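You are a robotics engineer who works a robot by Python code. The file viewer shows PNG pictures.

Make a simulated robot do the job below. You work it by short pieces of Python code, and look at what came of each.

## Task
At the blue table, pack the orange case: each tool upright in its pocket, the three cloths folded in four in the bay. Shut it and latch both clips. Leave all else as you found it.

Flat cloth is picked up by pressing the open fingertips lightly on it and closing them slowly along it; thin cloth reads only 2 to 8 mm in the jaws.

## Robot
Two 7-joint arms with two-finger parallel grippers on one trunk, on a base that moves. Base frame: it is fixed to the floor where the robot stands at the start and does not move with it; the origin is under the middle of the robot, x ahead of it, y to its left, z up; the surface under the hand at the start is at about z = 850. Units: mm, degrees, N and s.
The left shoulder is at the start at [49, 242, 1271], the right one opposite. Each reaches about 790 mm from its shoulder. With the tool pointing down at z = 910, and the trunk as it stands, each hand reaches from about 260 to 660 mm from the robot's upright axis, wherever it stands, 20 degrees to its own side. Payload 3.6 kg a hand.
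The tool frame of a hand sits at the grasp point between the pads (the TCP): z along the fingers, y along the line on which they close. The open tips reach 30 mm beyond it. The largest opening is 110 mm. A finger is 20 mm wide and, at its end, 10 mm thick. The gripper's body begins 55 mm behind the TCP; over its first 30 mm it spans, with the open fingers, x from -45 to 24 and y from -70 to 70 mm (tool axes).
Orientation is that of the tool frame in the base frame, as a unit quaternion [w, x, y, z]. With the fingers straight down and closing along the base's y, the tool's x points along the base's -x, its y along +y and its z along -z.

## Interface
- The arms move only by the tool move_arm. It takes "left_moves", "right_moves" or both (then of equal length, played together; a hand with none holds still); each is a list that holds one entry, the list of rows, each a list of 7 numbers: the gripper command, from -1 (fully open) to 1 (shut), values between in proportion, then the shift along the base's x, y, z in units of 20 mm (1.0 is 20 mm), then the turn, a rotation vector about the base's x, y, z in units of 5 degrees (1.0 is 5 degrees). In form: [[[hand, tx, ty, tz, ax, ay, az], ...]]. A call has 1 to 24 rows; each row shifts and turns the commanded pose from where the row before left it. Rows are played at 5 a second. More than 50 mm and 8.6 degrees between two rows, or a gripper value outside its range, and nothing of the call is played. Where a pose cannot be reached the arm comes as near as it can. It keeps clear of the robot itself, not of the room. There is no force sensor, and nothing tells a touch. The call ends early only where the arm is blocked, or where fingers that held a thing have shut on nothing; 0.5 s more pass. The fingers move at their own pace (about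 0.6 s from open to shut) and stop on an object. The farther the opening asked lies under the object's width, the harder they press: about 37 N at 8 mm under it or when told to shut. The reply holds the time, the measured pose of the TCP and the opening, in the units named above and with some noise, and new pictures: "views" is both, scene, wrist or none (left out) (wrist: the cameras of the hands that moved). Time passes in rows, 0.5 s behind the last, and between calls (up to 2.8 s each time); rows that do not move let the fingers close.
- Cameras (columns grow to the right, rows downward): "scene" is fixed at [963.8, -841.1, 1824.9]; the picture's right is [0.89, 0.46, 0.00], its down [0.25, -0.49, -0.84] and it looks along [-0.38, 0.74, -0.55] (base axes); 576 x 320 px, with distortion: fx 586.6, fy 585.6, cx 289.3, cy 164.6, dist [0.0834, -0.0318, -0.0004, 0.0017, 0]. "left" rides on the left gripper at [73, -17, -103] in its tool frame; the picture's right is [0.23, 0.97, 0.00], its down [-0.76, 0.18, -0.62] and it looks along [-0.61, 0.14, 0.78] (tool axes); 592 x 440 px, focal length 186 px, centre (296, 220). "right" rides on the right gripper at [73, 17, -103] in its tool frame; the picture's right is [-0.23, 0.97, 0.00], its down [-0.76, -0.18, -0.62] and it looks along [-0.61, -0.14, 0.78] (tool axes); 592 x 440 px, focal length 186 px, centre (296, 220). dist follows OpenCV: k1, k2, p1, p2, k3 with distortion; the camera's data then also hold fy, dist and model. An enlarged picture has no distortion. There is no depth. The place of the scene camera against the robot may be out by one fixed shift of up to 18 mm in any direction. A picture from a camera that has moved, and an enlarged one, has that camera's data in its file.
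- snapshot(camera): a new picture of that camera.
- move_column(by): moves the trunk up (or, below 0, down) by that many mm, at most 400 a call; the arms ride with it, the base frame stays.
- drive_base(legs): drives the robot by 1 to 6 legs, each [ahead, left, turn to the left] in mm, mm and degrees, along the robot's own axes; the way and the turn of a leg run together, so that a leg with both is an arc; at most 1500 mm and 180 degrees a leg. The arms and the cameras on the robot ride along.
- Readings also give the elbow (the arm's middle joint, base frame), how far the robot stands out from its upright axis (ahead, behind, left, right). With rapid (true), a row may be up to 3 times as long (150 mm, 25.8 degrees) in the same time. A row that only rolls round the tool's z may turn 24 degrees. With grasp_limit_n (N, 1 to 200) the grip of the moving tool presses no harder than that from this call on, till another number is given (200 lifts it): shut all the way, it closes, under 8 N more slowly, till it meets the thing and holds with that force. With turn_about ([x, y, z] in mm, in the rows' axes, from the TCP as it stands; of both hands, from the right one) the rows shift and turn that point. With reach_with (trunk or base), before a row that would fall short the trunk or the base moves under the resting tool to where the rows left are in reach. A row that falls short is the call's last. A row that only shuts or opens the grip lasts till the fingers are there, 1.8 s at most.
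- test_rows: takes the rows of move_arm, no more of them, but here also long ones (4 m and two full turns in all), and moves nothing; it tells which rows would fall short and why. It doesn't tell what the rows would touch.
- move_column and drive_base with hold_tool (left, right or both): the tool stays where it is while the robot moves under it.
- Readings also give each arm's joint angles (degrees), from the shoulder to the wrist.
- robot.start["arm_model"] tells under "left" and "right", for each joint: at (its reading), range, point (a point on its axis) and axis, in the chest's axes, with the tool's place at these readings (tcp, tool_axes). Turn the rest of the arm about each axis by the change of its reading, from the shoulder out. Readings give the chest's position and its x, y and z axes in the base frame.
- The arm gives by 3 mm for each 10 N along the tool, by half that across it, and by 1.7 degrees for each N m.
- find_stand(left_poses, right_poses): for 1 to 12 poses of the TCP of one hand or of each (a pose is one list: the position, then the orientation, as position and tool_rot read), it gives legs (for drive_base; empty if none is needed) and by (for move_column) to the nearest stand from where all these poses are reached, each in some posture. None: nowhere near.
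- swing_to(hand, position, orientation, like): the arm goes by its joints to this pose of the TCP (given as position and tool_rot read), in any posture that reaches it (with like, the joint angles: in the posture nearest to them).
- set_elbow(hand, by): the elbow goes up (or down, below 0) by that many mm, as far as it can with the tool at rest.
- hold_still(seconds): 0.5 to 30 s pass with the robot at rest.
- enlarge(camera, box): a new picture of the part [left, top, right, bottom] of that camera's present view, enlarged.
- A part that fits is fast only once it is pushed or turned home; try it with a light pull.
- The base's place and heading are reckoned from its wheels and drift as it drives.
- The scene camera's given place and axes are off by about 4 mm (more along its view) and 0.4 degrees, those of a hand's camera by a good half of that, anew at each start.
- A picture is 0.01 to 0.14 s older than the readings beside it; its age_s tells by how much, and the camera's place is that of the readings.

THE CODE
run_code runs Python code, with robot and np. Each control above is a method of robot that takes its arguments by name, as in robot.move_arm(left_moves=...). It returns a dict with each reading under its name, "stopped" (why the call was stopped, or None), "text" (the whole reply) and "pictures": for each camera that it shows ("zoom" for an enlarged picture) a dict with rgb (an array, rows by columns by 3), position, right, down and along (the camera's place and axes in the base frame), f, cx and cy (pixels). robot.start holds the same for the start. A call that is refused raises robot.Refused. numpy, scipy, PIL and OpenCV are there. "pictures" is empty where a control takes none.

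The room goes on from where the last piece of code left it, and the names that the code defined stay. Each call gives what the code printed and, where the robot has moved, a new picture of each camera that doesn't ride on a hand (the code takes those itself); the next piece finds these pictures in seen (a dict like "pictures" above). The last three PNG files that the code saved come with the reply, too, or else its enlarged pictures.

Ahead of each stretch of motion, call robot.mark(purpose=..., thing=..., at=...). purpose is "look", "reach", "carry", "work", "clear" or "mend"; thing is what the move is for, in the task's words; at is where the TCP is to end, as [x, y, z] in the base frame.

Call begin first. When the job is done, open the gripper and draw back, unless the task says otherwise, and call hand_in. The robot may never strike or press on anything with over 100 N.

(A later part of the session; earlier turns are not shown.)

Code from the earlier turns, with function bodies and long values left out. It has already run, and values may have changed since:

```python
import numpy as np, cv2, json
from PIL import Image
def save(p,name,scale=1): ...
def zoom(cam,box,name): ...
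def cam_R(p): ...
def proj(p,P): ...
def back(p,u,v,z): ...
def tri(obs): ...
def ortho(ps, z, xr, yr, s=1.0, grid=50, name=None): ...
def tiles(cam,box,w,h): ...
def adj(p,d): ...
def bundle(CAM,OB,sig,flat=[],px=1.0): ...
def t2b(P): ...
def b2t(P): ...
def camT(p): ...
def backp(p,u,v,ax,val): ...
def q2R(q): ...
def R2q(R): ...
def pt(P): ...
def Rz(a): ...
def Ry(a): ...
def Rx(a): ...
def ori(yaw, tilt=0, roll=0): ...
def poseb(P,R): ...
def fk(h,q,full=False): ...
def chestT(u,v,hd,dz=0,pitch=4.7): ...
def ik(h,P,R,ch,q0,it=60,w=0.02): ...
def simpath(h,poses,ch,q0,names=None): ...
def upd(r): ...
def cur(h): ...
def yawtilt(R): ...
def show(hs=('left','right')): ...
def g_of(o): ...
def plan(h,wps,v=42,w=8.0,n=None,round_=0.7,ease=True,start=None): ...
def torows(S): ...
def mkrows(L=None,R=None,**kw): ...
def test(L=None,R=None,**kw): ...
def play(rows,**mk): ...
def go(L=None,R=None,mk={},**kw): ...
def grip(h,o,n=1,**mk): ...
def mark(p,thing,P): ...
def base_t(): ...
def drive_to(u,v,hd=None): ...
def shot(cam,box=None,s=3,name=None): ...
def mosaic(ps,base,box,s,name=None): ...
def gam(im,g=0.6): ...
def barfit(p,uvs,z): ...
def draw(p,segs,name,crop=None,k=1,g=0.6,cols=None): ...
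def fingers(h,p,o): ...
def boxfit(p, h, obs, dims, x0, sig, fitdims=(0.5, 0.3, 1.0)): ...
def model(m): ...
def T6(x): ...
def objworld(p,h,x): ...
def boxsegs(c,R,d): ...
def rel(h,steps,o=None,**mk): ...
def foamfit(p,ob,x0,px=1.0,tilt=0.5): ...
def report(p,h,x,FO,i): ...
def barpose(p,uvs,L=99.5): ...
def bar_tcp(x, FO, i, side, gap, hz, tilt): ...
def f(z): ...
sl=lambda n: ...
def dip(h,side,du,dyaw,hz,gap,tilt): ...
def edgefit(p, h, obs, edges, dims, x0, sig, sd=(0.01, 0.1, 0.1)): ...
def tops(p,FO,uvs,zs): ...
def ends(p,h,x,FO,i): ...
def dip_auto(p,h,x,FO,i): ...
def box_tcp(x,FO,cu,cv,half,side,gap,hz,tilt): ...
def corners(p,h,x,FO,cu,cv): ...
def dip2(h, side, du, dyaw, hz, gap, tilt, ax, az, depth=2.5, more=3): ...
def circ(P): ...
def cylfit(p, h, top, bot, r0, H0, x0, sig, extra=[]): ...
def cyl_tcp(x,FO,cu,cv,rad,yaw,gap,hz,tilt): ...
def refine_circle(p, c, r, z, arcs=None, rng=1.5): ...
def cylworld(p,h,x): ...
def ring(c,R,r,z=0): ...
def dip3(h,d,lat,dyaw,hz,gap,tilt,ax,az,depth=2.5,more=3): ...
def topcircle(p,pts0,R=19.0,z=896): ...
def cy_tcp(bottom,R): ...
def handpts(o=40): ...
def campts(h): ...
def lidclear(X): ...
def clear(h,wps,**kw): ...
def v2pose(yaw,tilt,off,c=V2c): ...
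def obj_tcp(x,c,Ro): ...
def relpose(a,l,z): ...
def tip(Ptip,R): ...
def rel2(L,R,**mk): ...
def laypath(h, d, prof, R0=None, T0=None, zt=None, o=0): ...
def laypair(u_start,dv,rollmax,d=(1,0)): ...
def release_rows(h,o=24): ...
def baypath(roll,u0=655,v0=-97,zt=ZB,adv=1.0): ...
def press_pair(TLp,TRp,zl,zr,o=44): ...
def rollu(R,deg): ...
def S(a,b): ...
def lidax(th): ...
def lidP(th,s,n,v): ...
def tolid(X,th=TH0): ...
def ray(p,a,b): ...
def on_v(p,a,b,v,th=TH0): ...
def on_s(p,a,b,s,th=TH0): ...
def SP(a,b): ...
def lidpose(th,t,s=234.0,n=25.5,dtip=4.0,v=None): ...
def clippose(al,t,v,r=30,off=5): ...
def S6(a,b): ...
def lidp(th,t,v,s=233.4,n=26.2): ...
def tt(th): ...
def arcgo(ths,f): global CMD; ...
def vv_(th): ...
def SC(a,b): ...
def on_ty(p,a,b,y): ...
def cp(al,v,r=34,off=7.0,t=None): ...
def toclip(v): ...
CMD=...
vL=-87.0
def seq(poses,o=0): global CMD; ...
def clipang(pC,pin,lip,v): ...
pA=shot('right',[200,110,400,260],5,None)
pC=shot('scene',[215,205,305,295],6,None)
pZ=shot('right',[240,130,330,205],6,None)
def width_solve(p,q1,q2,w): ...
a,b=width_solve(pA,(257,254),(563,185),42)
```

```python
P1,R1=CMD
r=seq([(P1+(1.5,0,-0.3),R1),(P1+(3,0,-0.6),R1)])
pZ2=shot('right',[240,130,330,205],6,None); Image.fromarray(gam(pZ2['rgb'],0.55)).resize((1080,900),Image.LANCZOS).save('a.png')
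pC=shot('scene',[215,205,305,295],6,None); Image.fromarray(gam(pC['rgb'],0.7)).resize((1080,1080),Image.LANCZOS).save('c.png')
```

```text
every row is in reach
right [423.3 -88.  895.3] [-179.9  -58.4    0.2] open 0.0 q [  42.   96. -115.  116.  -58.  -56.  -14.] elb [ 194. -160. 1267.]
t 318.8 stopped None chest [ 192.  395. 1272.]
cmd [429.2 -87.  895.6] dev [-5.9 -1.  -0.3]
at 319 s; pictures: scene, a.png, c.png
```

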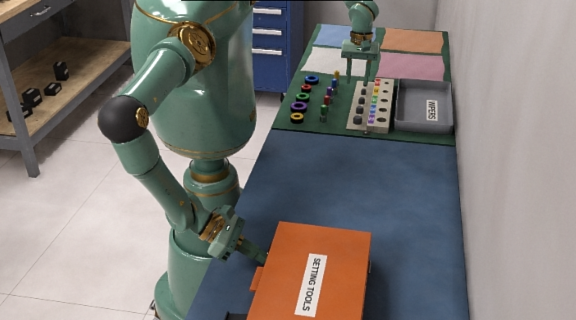

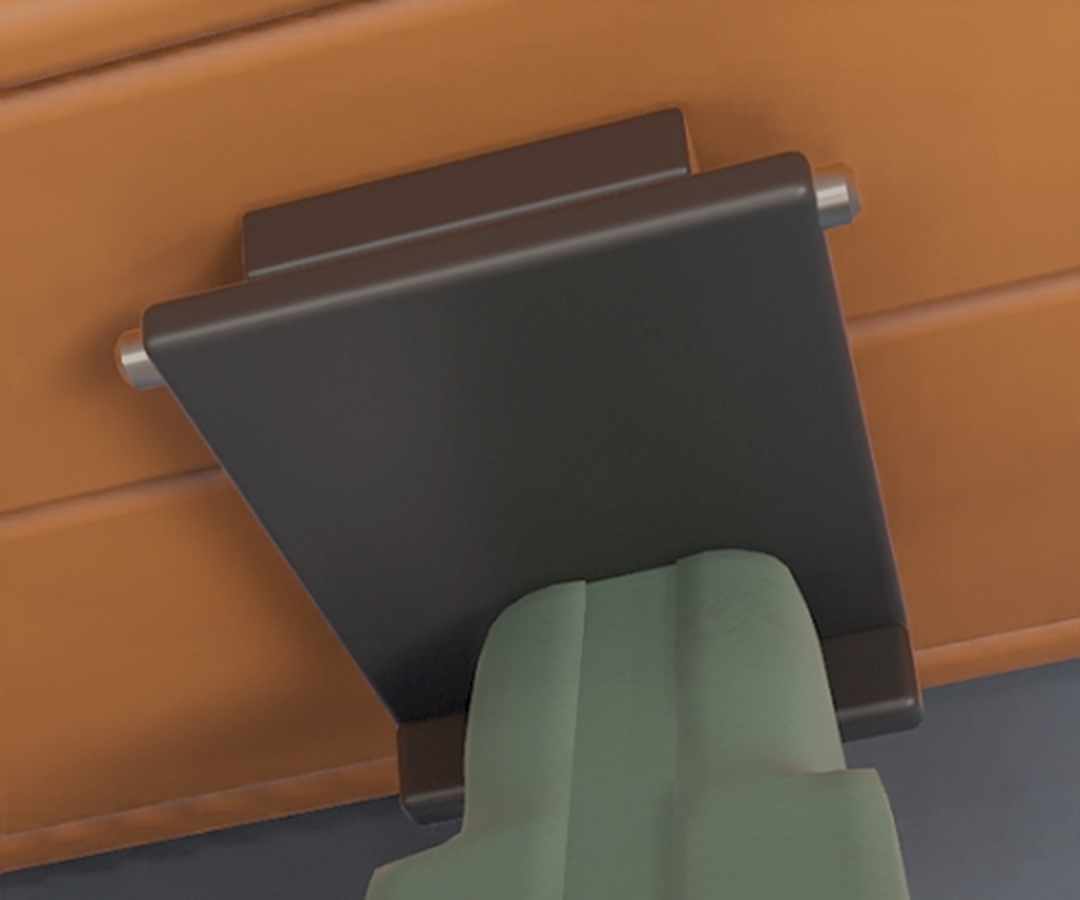

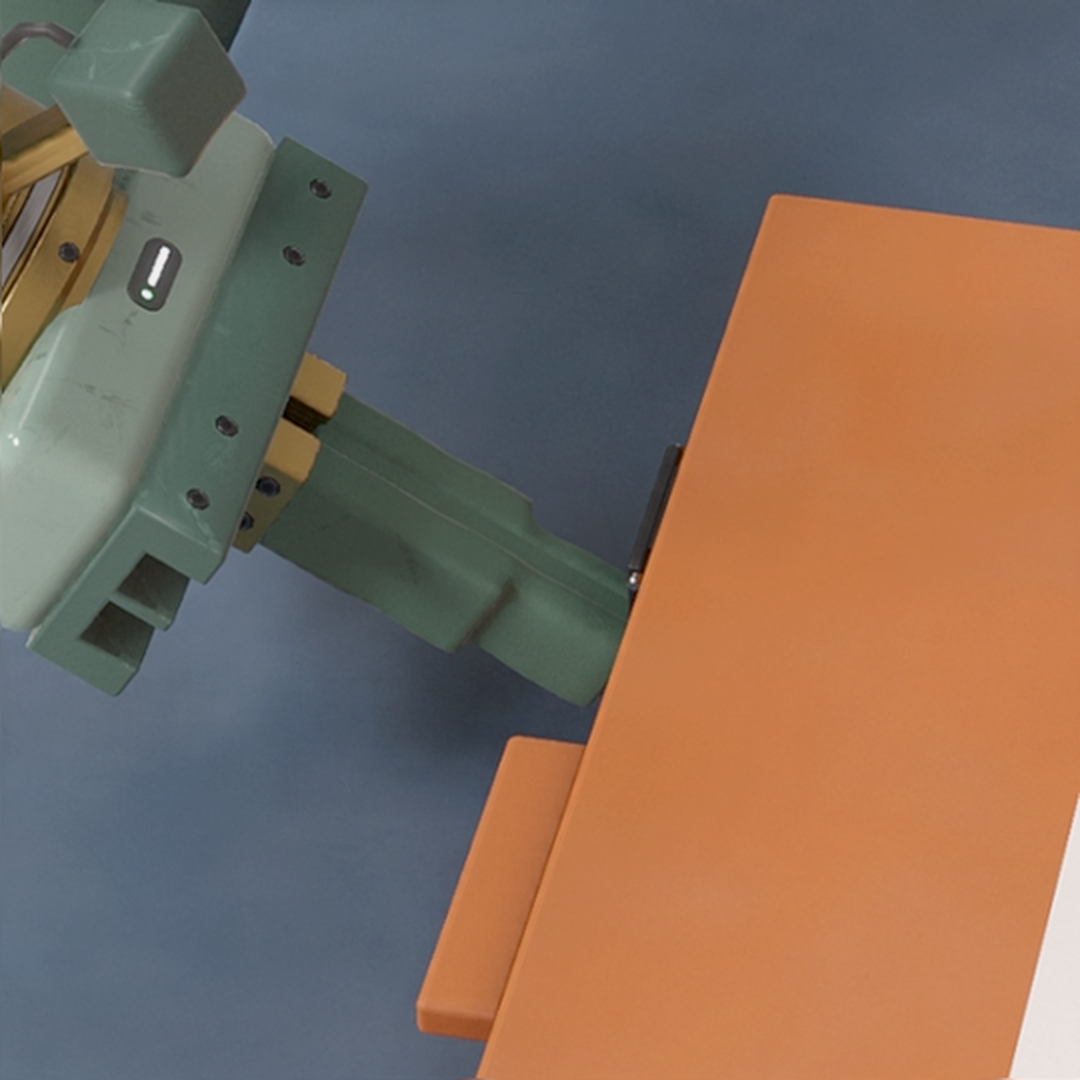

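```python
P1,R1=CMD; vR=-307.0
w=[(P1+(-20,0,8),R1,0,12),(np.array([392,-125,945.]),ori(-180,-46),0,28),(np.array([398,-270,972.]),ori(-180,-29),0,36),cp(80,vR,off=20)+(0,16)]
r=test(R=w,start=CMD)
if 'every row' in r['text']:
    mark('reach','right clip',w[-1][0])
    r=go(R=w,start=CMD); CMD=w[-1][:2]; print(CMD[0])
    pA=shot('right',[200,110,400,260],5,None); Image.fromarray(gam(pA['rgb'],0.7)).save('a.png')
    pB=shot('right',[30,170,190,290],6,None); Image.fromarray(gam(pB['rgb'],0.7)).save('b.png')
    pC=shot('scene',[205,230,295,320],6,None); Image.fromarray(gam(pC['rgb'],0.7)).resize((1080,1080),Image.LANCZOS).save('c.png')
```

```text
13 rows: every row is in reach
right [ 406.5 -307.3  956.2] [-1.796e+02 -2.560e+01  1.000e-01] open 0.0 q [ -18.  114.  -58.   81. -134.  -36.   78.] elb [ 261. -143. 1358.]
t 321.9 stopped None chest [ 193.  395. 1272.]
[ 406.76502499 -307.          955.98135063]
at 322 s; pictures: scene, a.png, b.png, c.png
```

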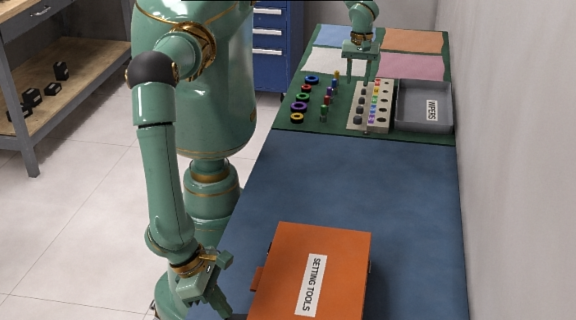

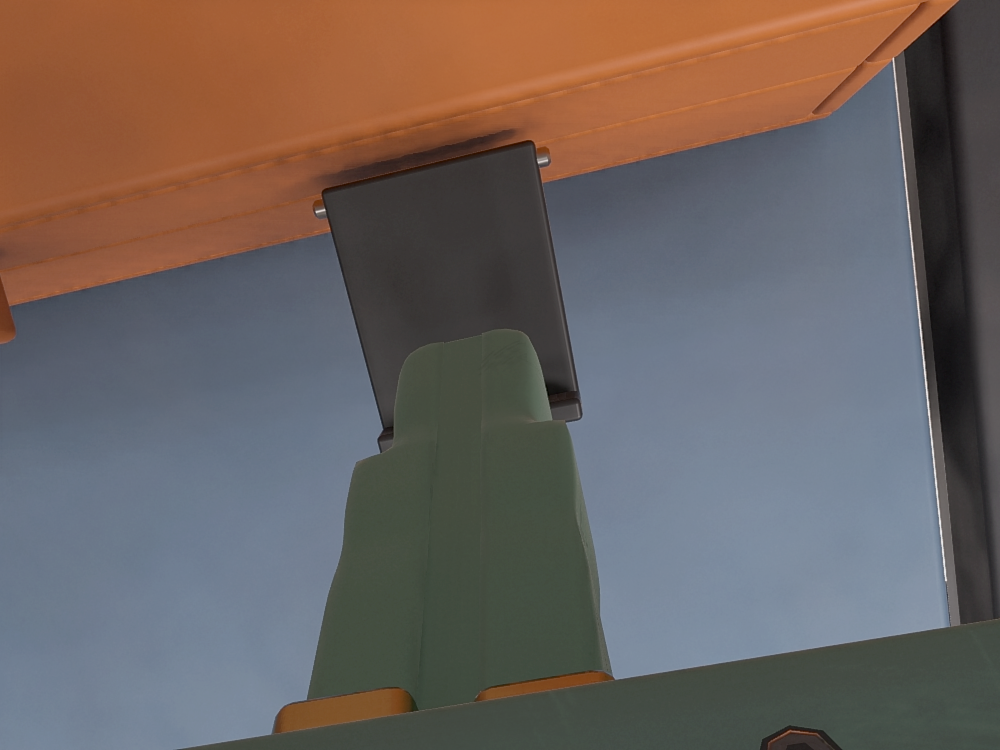

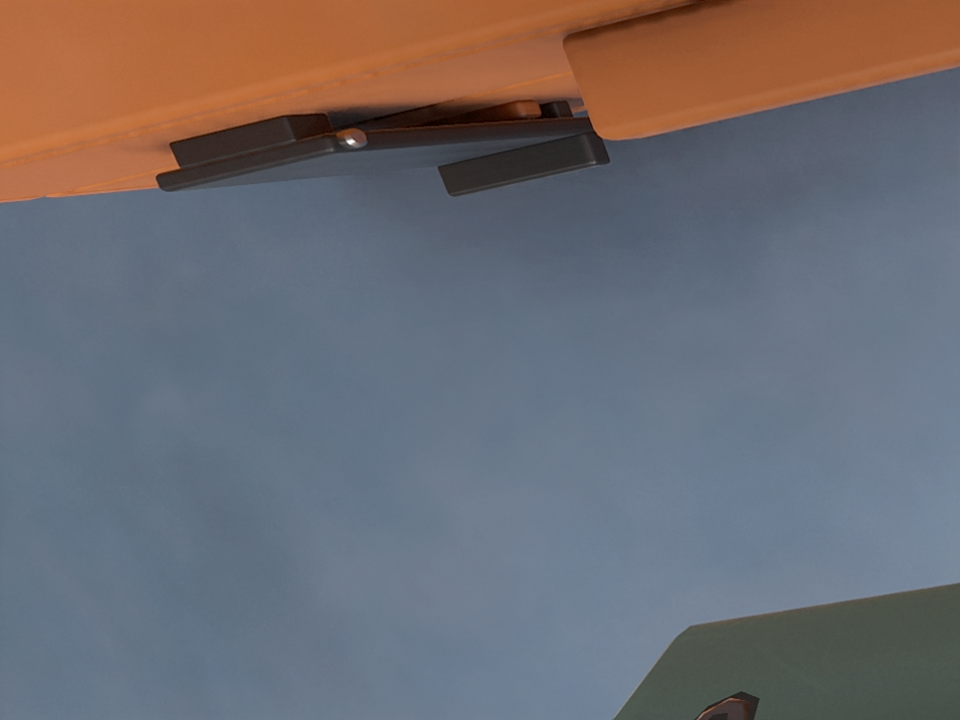

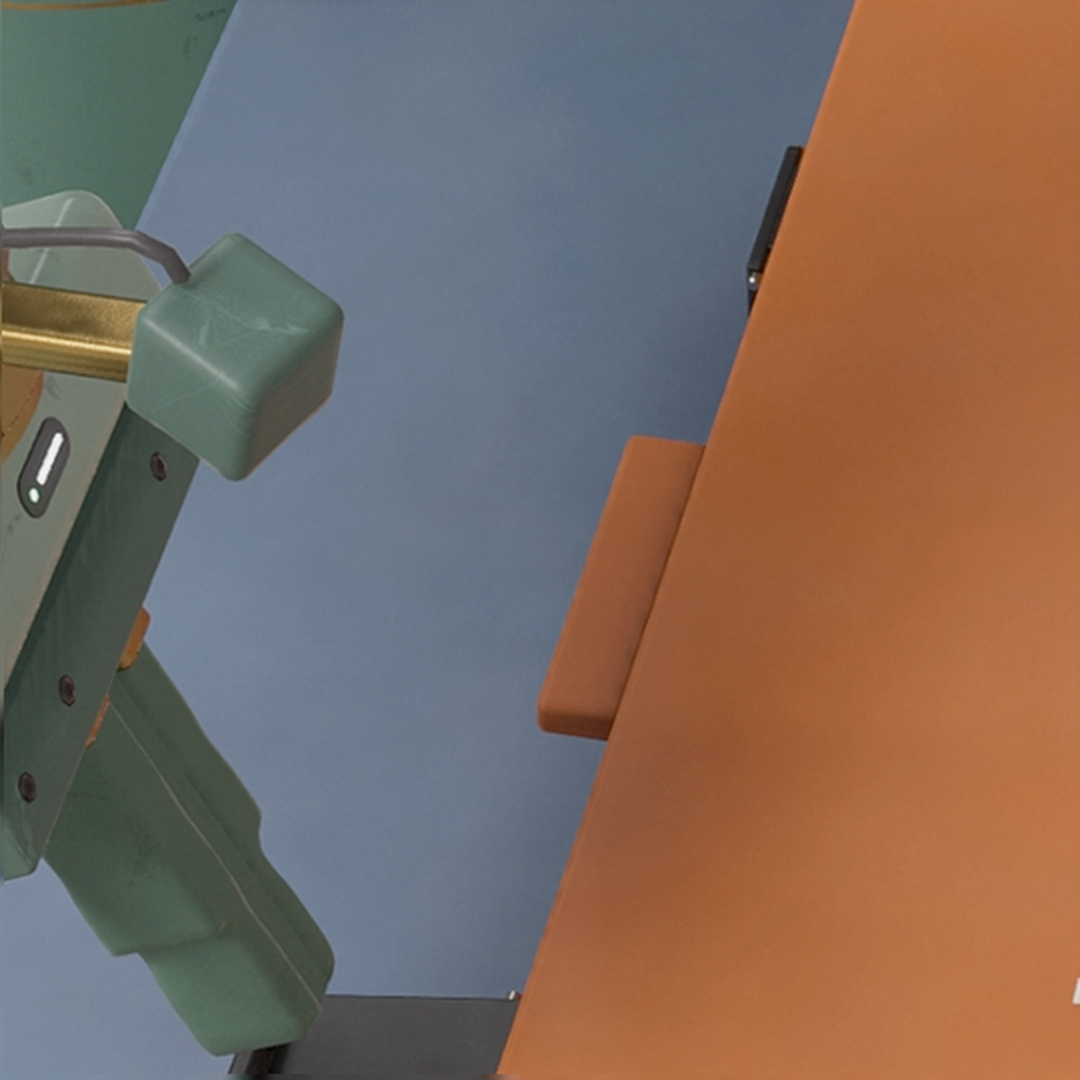

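```python
a,b=width_solve(pA,(313,211),(551,155),42); print('pin',a.round(1),b.round(1))
X,e=tri([(pA,316,210),SC(513,995)]); print(X.round(1),e)
P,R=cur('right')
for sy in (-10,0,10):
    for sx in (-10,10):
        X=P+R@np.array([sx,sy,30.]); print(sx,sy,X.round(1),(proj(pC,X)[0]*2).round())
```

```text
pin [ 456.9 -284.1  913.6] [ 456.8 -326.1  913.6]
[ 456.9 -284.9  916. ] [0.446179742721981, 0.4461797427220336]
-10 -10 [ 410.4 -297.3  924.8] [221. 974.]
10 -10 [ 428.4 -297.2  933.4] [322. 953.]
-10 0 [ 410.5 -307.3  924.8] [ 204. 1019.]
10 0 [ 428.5 -307.2  933.5] [306. 998.]
-10 10 [ 410.5 -317.3  924.8] [ 187. 1064.]
10 10 [ 428.6 -317.2  933.5] [ 290. 1044.]
at 322 s; pictures: none, as the robot has not moved
```

```python
PINT=np.array([454.8,0,913.8]); vR=-305.0
mark('work','right clip: latch it',cp(-4,vR)[0])
r=seq([cp(80,-306,off=15),cp(78,vR,off=9.5),cp(69,vR,off=8),cp(58,vR),cp(46,vR),cp(34,vR),cp(23,vR),cp(14,vR),cp(8,vR),cp(3.5,vR),cp(0,vR),cp(-3,vR),cp(-5.5,vR)])
pA=shot('right',[200,110,400,260],5,None); Image.fromarray(gam(pA['rgb'],0.7)).save('a.png')
pB=shot('right',[30,170,190,290],6,None); Image.fromarray(gam(pB['rgb'],0.7)).save('b.png')
pC=shot('scene',[205,230,295,320],6,None); Image.fromarray(gam(pC['rgb'],0.7)).resize((1080,1080),Image.LANCZOS).save('c.png')
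```

```text
every row is in reach
right [ 420.9 -305.1  894.9] [-179.5  -59.5    0.4] open 0.0 q [  1.  89. -75.  64. -94. -62.  48.] elb [ 211. -158. 1237.]
t 324.7 stopped None chest [ 192.  395. 1272.]
cmd [ 425.3 -305.   894.6] dev [-4.4 -0.1  0.3]
at 325 s; pictures: scene, a.png, b.png, c.png
```

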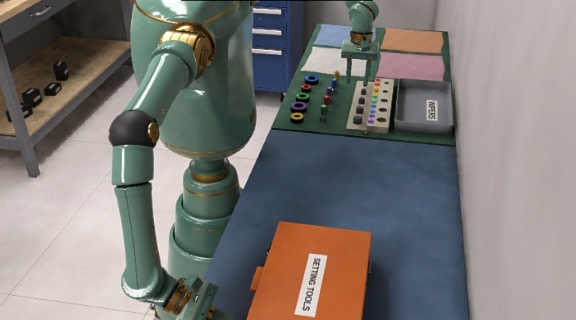

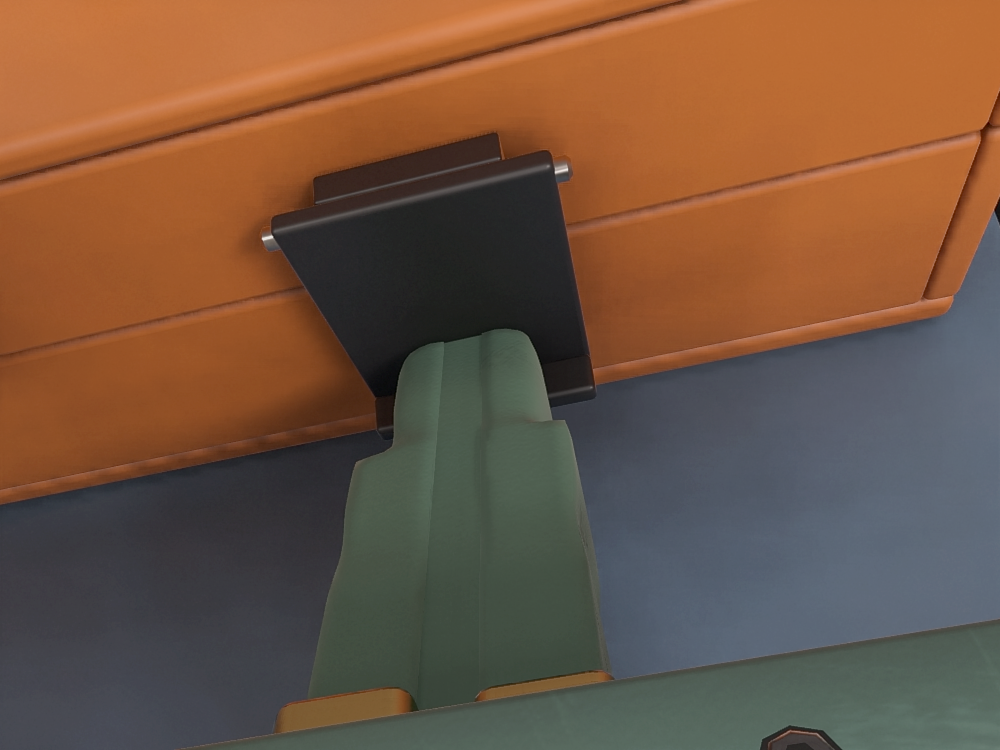

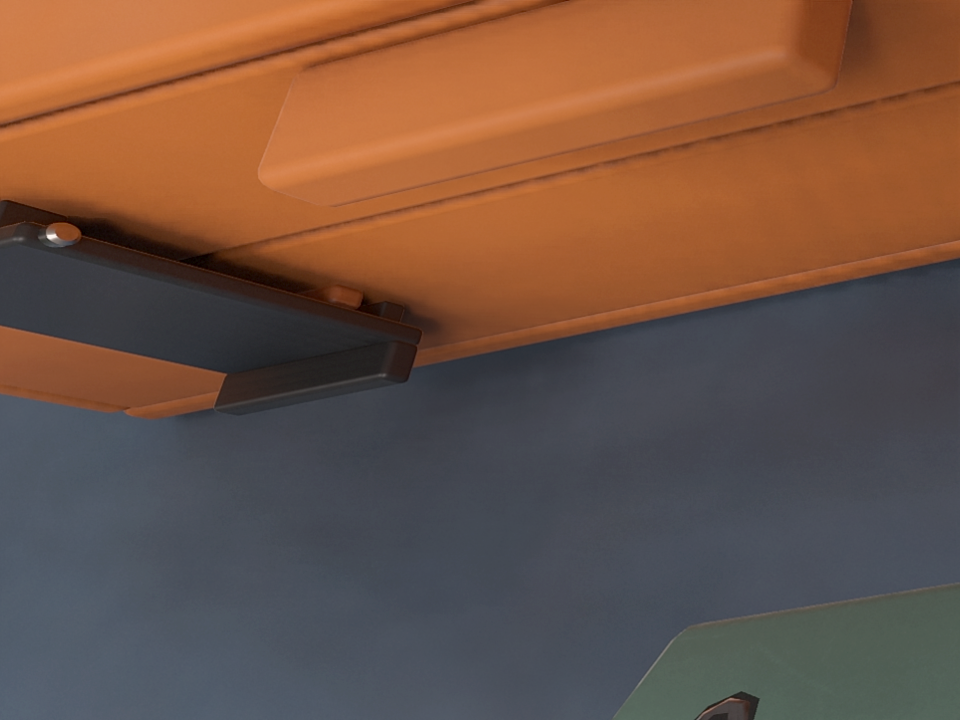

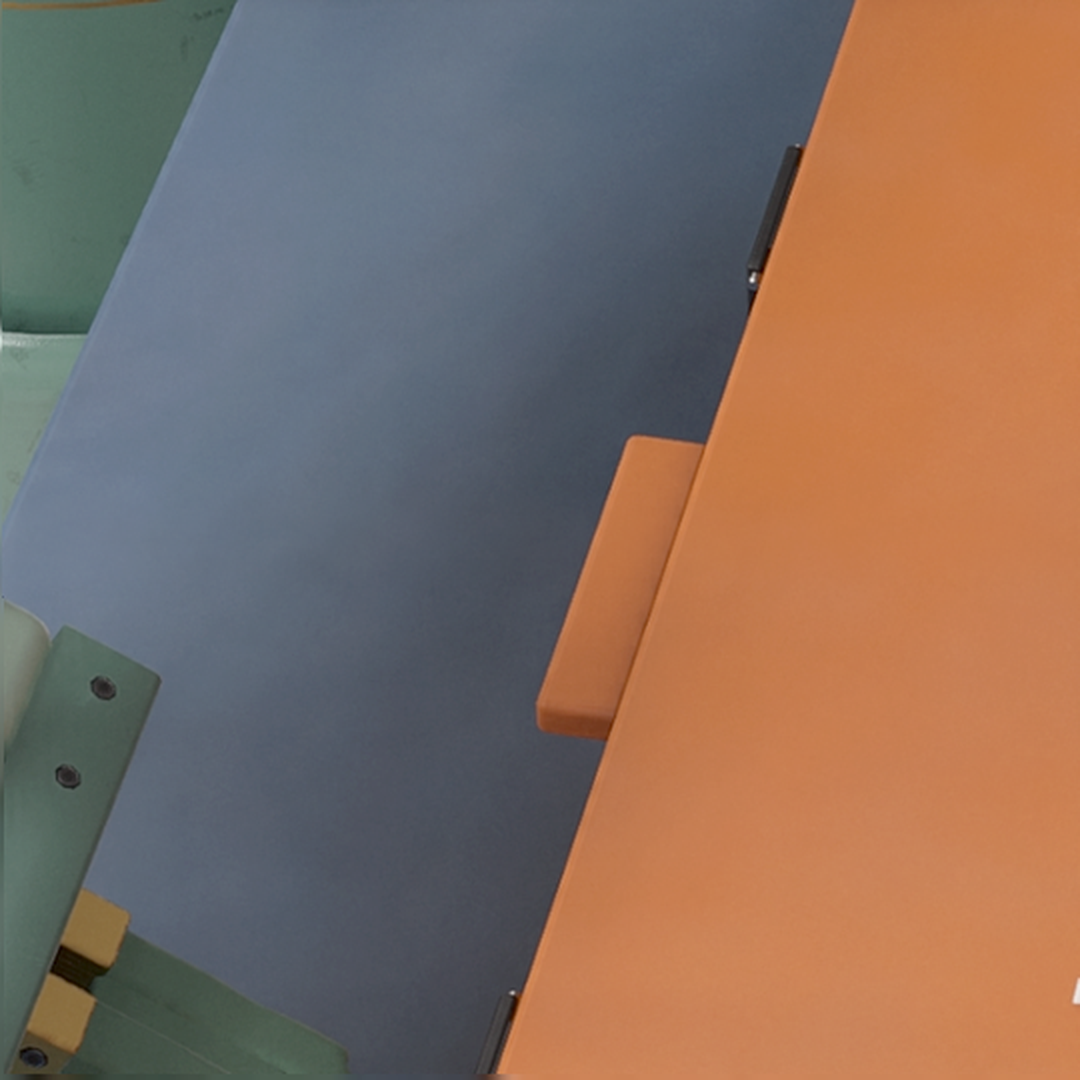

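```python
A=backp(pB,62,234,1,-103); B=backp(pB,418,336,1,-101); print(A.round(1),B.round(1),np.degrees(np.arctan2(A[0]-B[0],A[2]-B[2])))
P1,R1=CMD
w=[(P1+(-22,0,6),R1,0,12),(np.array([385,-255,918.]),ori(-180,-60),40,24),(np.array([380,-195,935.]),ori(-180,-58),70,20)]
r=test(R=w,start=CMD)
if 'every row' in r['text']:
    mark('clear','right clip',w[-1][0])
    r=go(R=w,start=CMD); CMD=w[-1][:2]
    pF=shot('right',[60,60,560,280],2.5,None); Image.fromarray(gam(pF['rgb'],0.8)).save('a.png')
```

```text
[ 456.1 -103.   915.5] [ 456. -101.  873.] 0.1218209935603288
10 rows: every row is in reach
right [ 380.3 -195.3  935.2] [-179.6  -58.1    0.4] open 70.4 q [ -0. 105. -84. 103. -72. -68.  21.] elb [ 215. -156. 1323.]
t 327.3 stopped None chest [ 193.  395. 1272.]
at 327 s; pictures: scene, a.png
```

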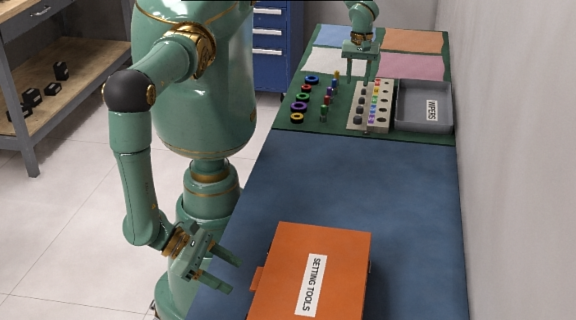

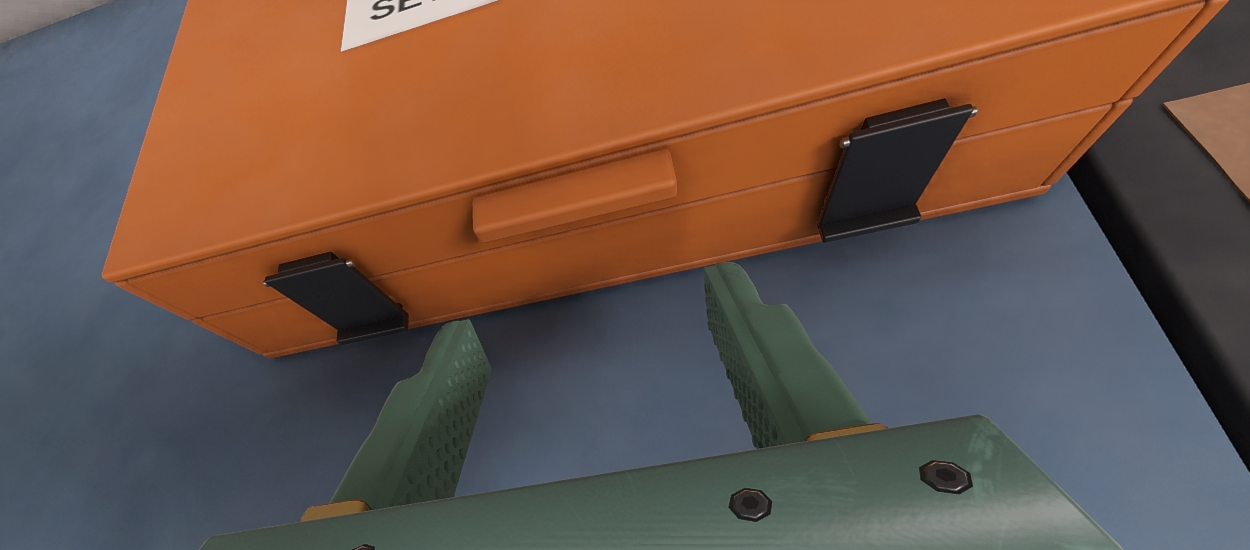

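```python
pR_=shot('right',[375,90,465,165],6,None); pL_=shot('right',[150,145,240,220],6,None)
im=np.hstack([gam(pL_['rgb'],0.6),gam(pR_['rgb'],0.6)]); Image.fromarray(im).resize((1620,675),Image.LANCZOS).save('a.png')
ps=shot('scene',[180,0,500,320],3,'b.png')
pl=shot('left',None,2,'c.png')
```

```text
at 327 s; pictures: a.png, b.png, c.png
```

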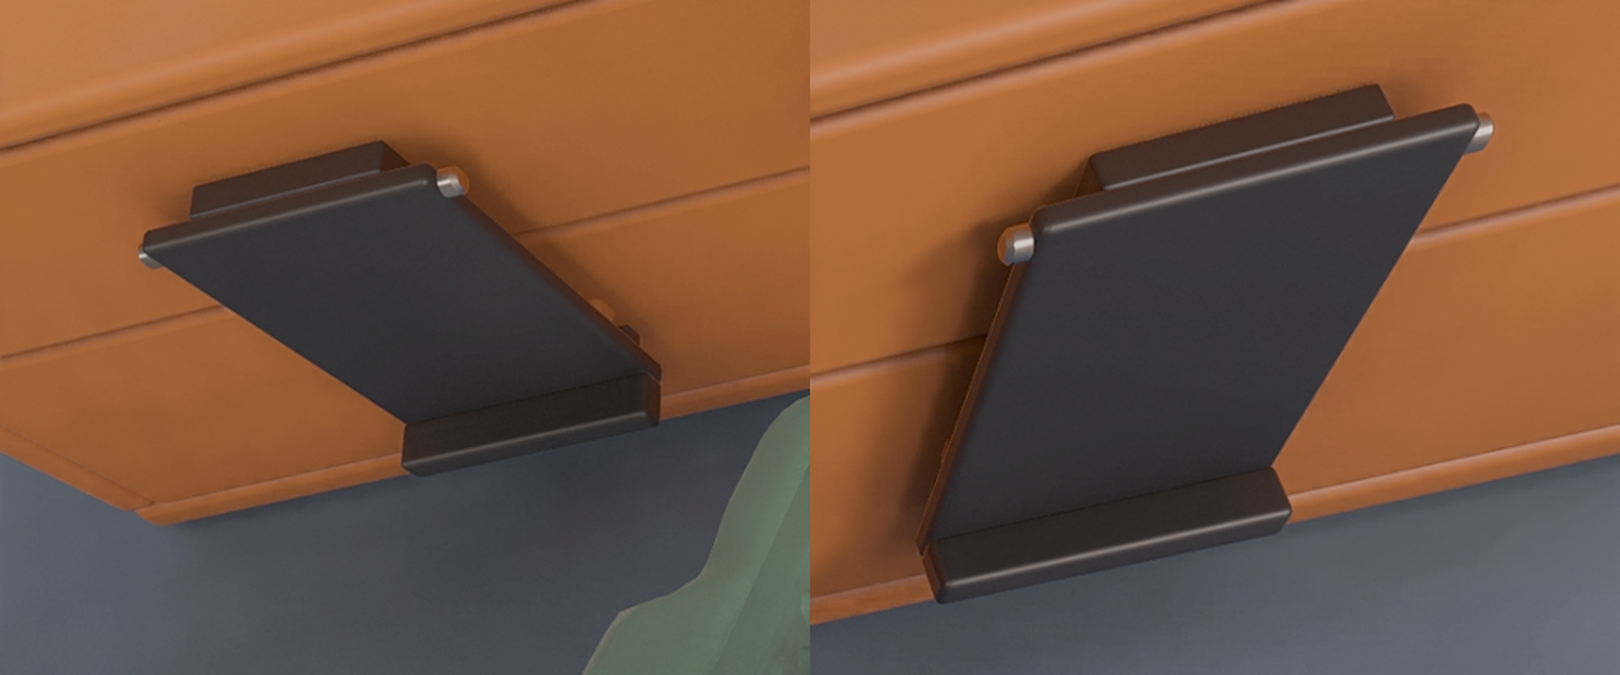

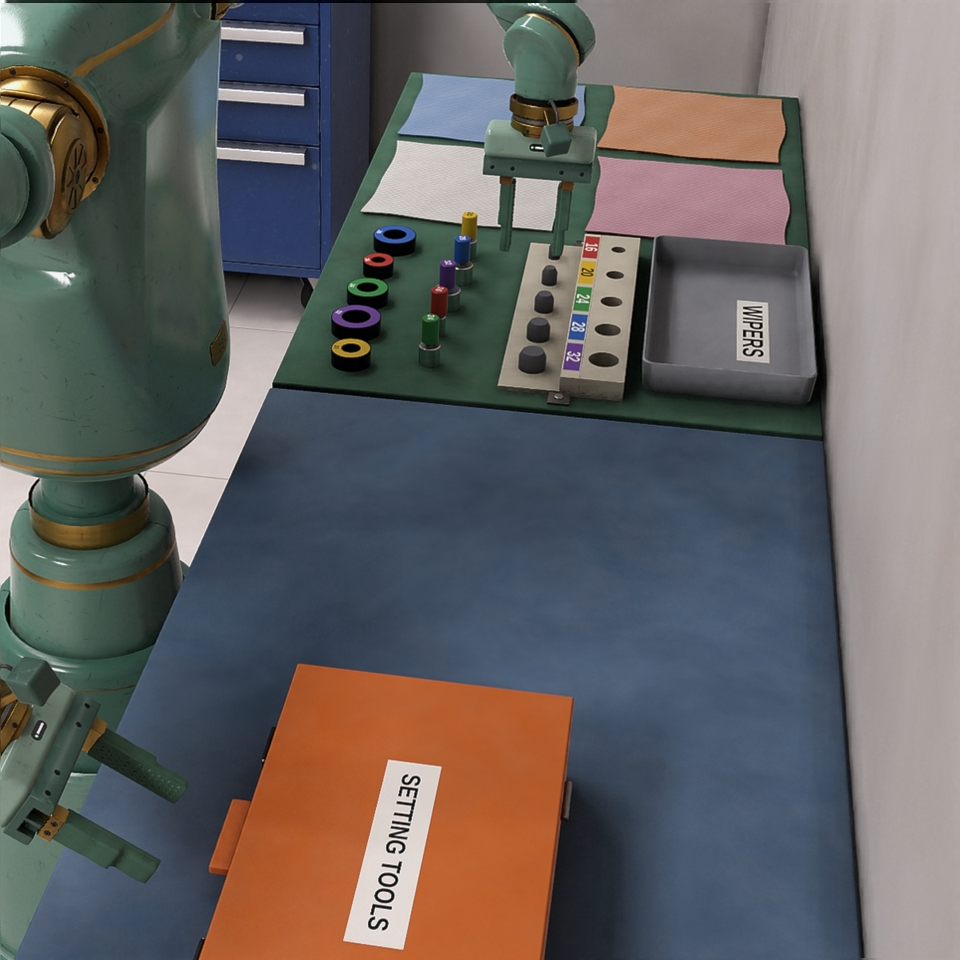

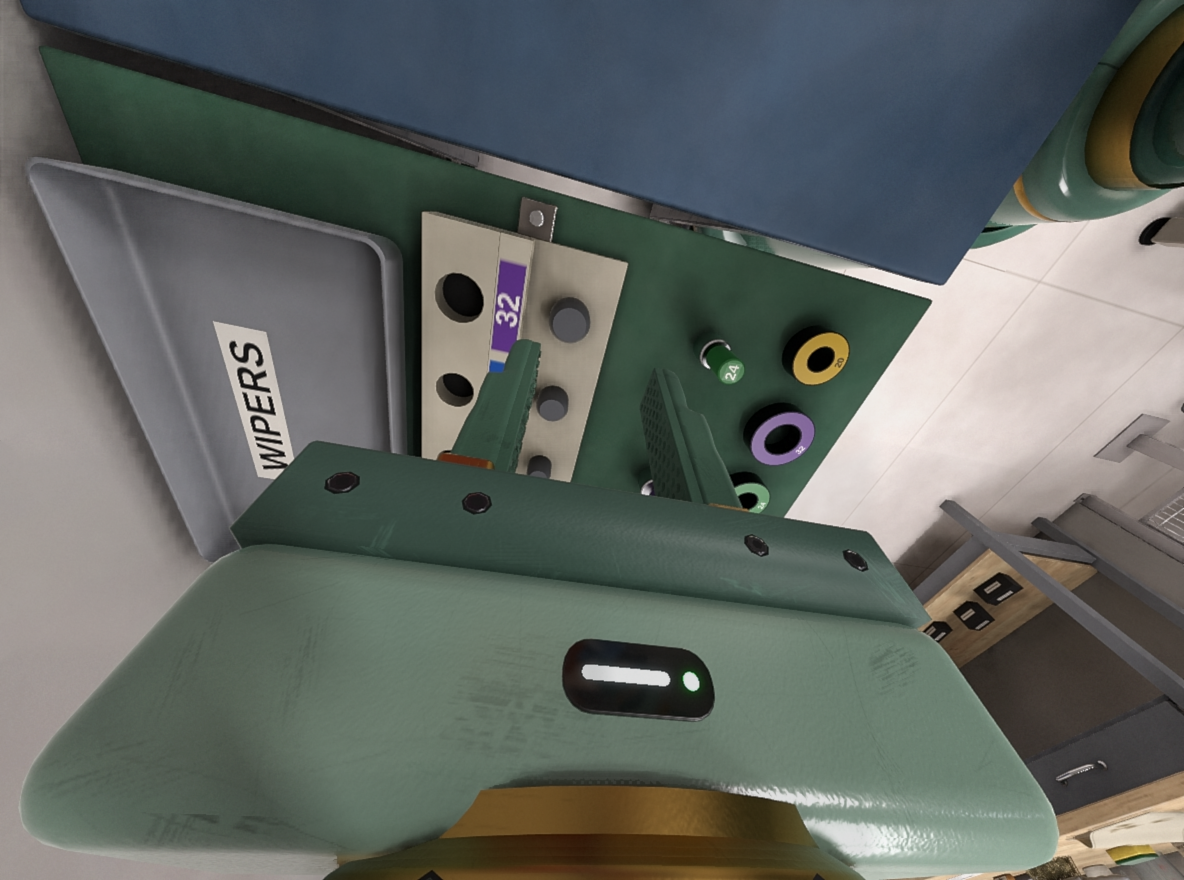

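```python
def q_(x,y,right): return ((x/1.5-(540 if right else 0)),y/1.5)
for nm,p_,rt,top,root in [('left',pL_,0,[(146,250),(436,178)],[(406,423),(645,372)]),('right',pR_,1,[(1038,238),(1478,124)],[(930,541),(1274,466)])]:
    a1,b1=width_solve(p_,q_(*top[0],rt),q_(*top[1],rt),36); a2,b2=width_solve(p_,q_(*root[0],rt),q_(*root[1],rt),36)
    T_=(a1+b1)/2; B_=(a2+b2)/2
    # second estimate: the clip's sides keep their v
    A_=backp(p_,*q_(*root[0],rt),1,a1[1]); C_=backp(p_,*q_(*root[1],rt),1,b1[1]); B2=(A_+C_)/2
    print(nm,T_.round(1),B_.round(1),B2.round(1),'angle',np.degrees(np.arctan2(T_[0]-B_[0],T_[2]-B_[2])).round(1),np.degrees(np.arctan2(T_[0]-B2[0],T_[2]-B2[2])).round(1))
now=robot.snapshot(camera='scene')['pictures']['scene']['rgb']; st=robot.start['pictures']['scene']['rgb']
Image.fromarray(np.vstack([st,now])).resize((1152,1280),Image.LANCZOS).save('a.png')
```

```text
left [456.1 -85.8 919. ] [459.4 -81.8 872. ] [455.4 -85.8 877.7] angle -4.0 1.0
right [ 451.2 -306.   925. ] [ 451.4 -307.8  883.3] [ 449.2 -306.   886.5] angle -0.3 3.1
at 327 s; pictures: a.png
```

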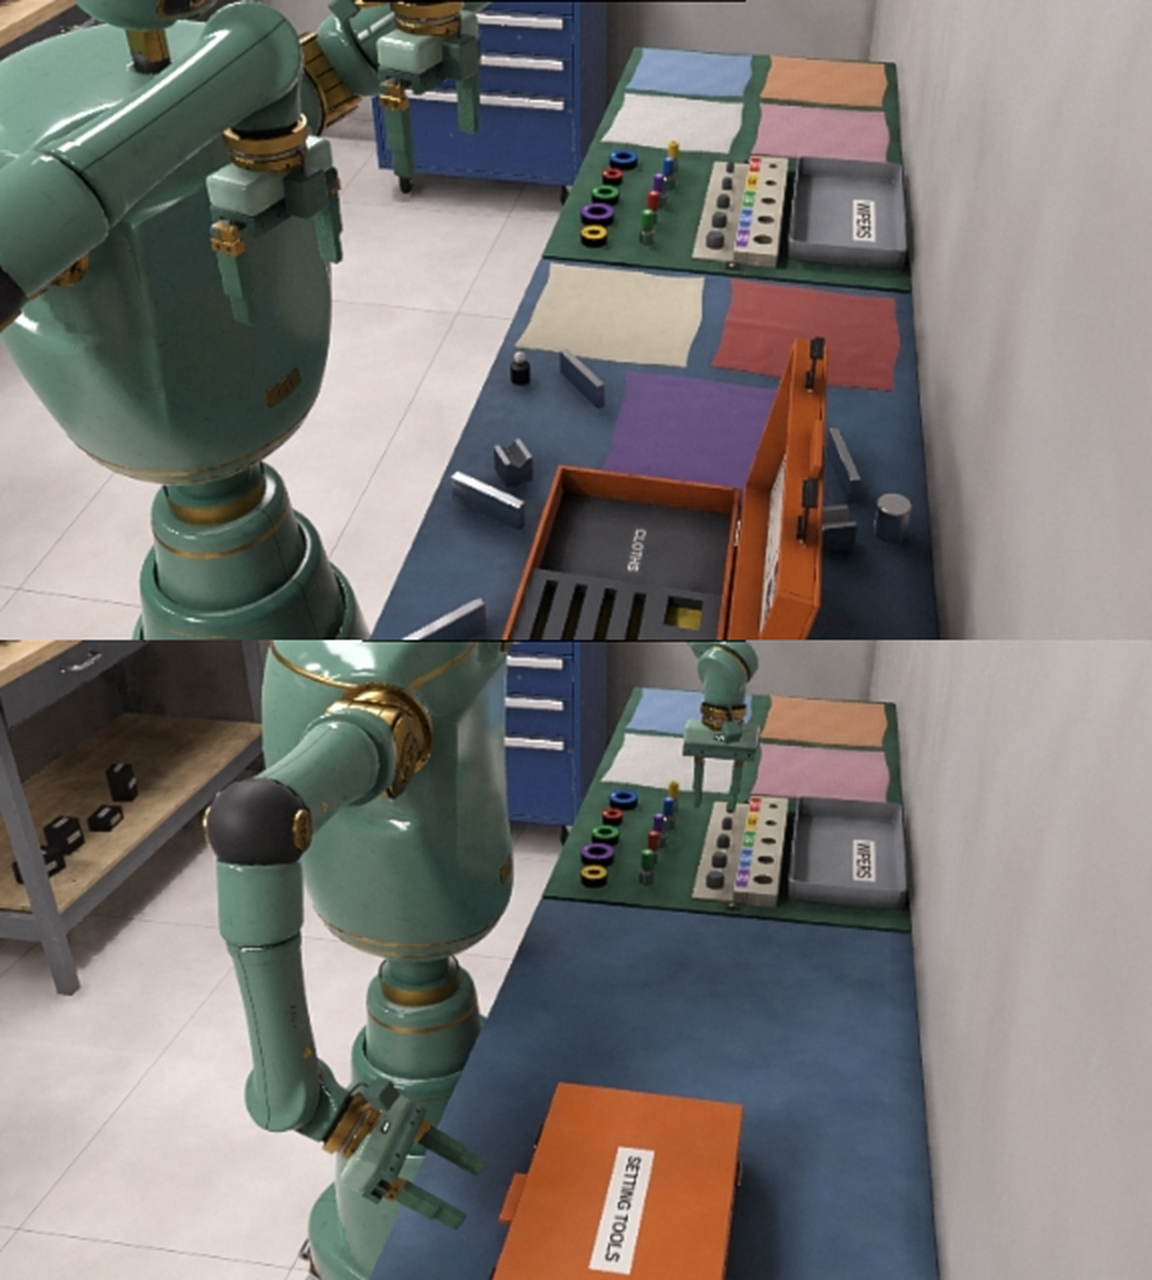

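```python
from scipy.optimize import least_squares
def fitclip(p_,rt,obs):
    def model(x):
        u,v,z,al=x; a=np.radians(al); e=np.array([-np.sin(a),0,-np.cos(a)]); n=np.array([-np.cos(a),0,np.sin(a)]); V=np.array([0,1.,0]); O=np.array([u,v,z])
        return np.array([O+V*21,O-V*21,O+e*38.5+n*1.5+V*18,O+e*38.5+n*1.5-V*18])
    ob=np.array([q_(a,b,rt) for a,b in obs])
    s=least_squares(lambda x:(proj(p_,model(x))[0]-ob).ravel(),[457,-305 if rt else -85,915,0]); return s.x.round(1),np.abs(s.fun).max().round(1)
print('left',fitclip(pL_,0,[(141,257),(463,181),(406,423),(650,371)]))
print('right',fitclip(pR_,1,[(1005,247),(1490,130),(927,541),(1274,466)]))
```

```text
left (array([ 4.575e+02, -8.530e+01,  9.161e+02,  3.000e-01]), np.float64(7.6))
right (array([ 456.1, -309.1,  919.2,    2.1]), np.float64(3.1))
at 327 s; pictures: none, as the robot has not moved
```

```python
def model(x,dims):
    u,v,z,al=x; hp,hw,rr=dims; a=np.radians(al); e=np.array([-np.sin(a),0,-np.cos(a)]); n=np.array([-np.cos(a),0,np.sin(a)]); V=np.array([0,1.,0]); O=np.array([u,v,z])
    return np.array([O+V*hp,O-V*hp,O+e*rr+n*1.5+V*hw,O+e*rr+n*1.5-V*hw])
sets=[('left now',pL_,[q_(a,b,0) for a,b in [(141,257),(463,181),(404,424),(655,371)]],-85),
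      ('right now',pR_,[q_(a,b,1) for a,b in [(1005,247),(1490,130),(926,541),(1275,466)]],-305),
      ('right pressed',pA,[(263,239),(570,168),(376,397),(590,356)],-305),
      ('left pressed',pZ2,[(a/2,b/2) for a,b in [(117,359),(857,194),(398,724),(908,624)]],-85)]
def res(x):
    return np.concatenate([(proj(p_,model(x[4*i:4*i+4],(x[-2],18,x[-1])))[0]-np.array(ob)).ravel() for i,(n,p_,ob,v) in enumerate(sets)])
s=least_squares(res,sum([[457,v,915,0] for *_,v in sets],[])+[21,38.5])
for i,(n,*_) in enumerate(sets): print(n,s.x[4*i:4*i+4].round(1).tolist(),np.abs(s.fun[8*i:8*i+8]).max().round(1))
print(s.x[-2:])
```

```text
left now [454.3, -88.3, 919.8, -0.8] 2.7
right now [453.0, -307.0, 922.6, 0.5] 4.6
right pressed [453.8, -305.9, 919.6, 0.7] 3.8
left pressed [455.1, -87.0, 919.9, 0.3] 5.1
[19.98521879 39.17506841]
at 327 s; pictures: none, as the robot has not moved
```

```python
w=[(np.array([365,-170,1000.]),ori(-180,-45),85,28),(np.array([360,-140,1065.]),ori(-180,-35),90,28)]
r=test(R=w,start=CMD)
if 'every row' in r['text']:
    mark('clear','orange case',w[-1][0])
    r=go(R=w,start=CMD); CMD=w[-1][:2]
    pF=shot('right',[100,40,500,300],3,'a.png'); show()
```

```text
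8 rows: every row is in reach
right [ 360.4 -140.  1065. ] [ 1.80e+02 -3.55e+01  1.00e-01] open 88.4 q [ -8. 143. -78. 132. -82. -48.  29.] elb [ 265.  -56. 1497.]
t 329.3 stopped None chest [ 193.  395. 1272.]
left [ 599.3  630.1 1039.5] [89.9 -6.7  0.4] open 44.0 q [ 114.   51. -122.  111. -102.   76.  -57.] elb [ 426.  862. 1325.]
right [ 360.4 -140.  1065. ] [ 1.80e+02 -3.55e+01  1.00e-01] open 88.4 q [ -8. 143. -78. 132. -82. -48.  29.] elb [ 265.  -56. 1497.]
t 329.3 stopped None chest [ 193.  395. 1272.]
at 329 s; pictures: scene, a.png
```

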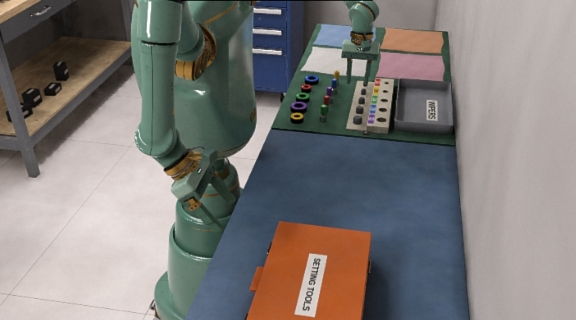

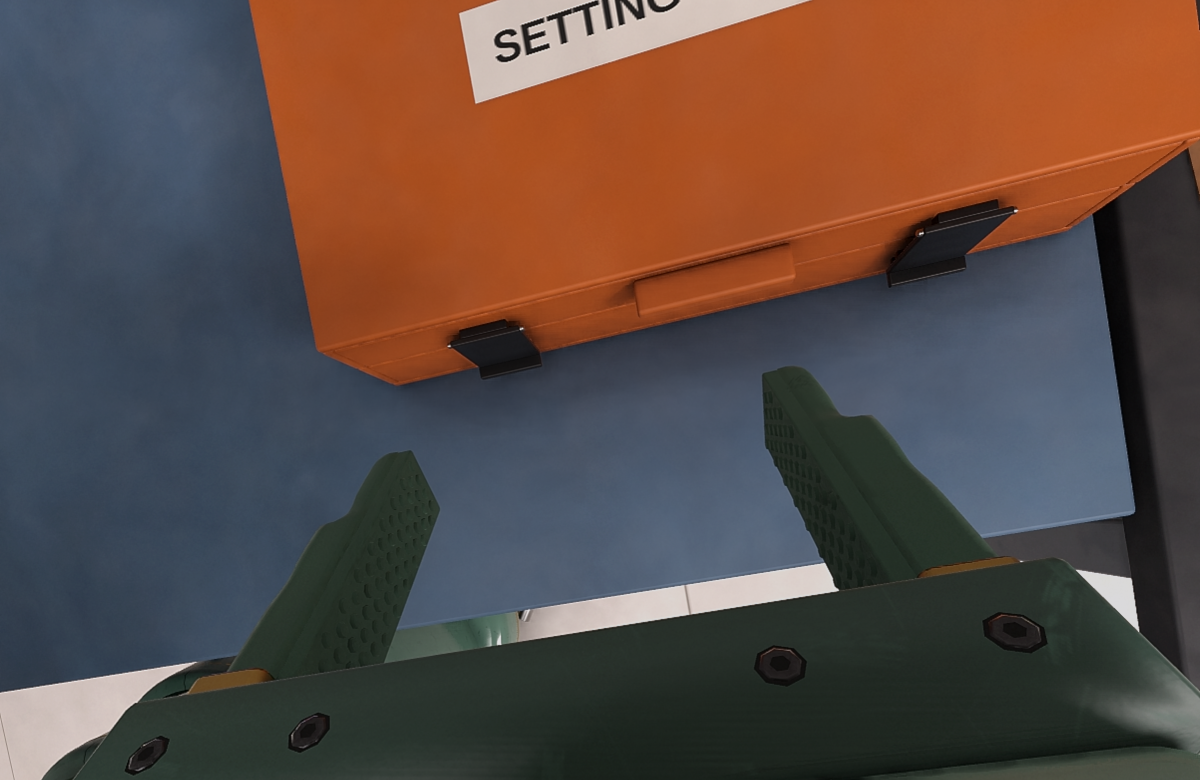

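Request:
hand_in()

```text
Handed in.
```

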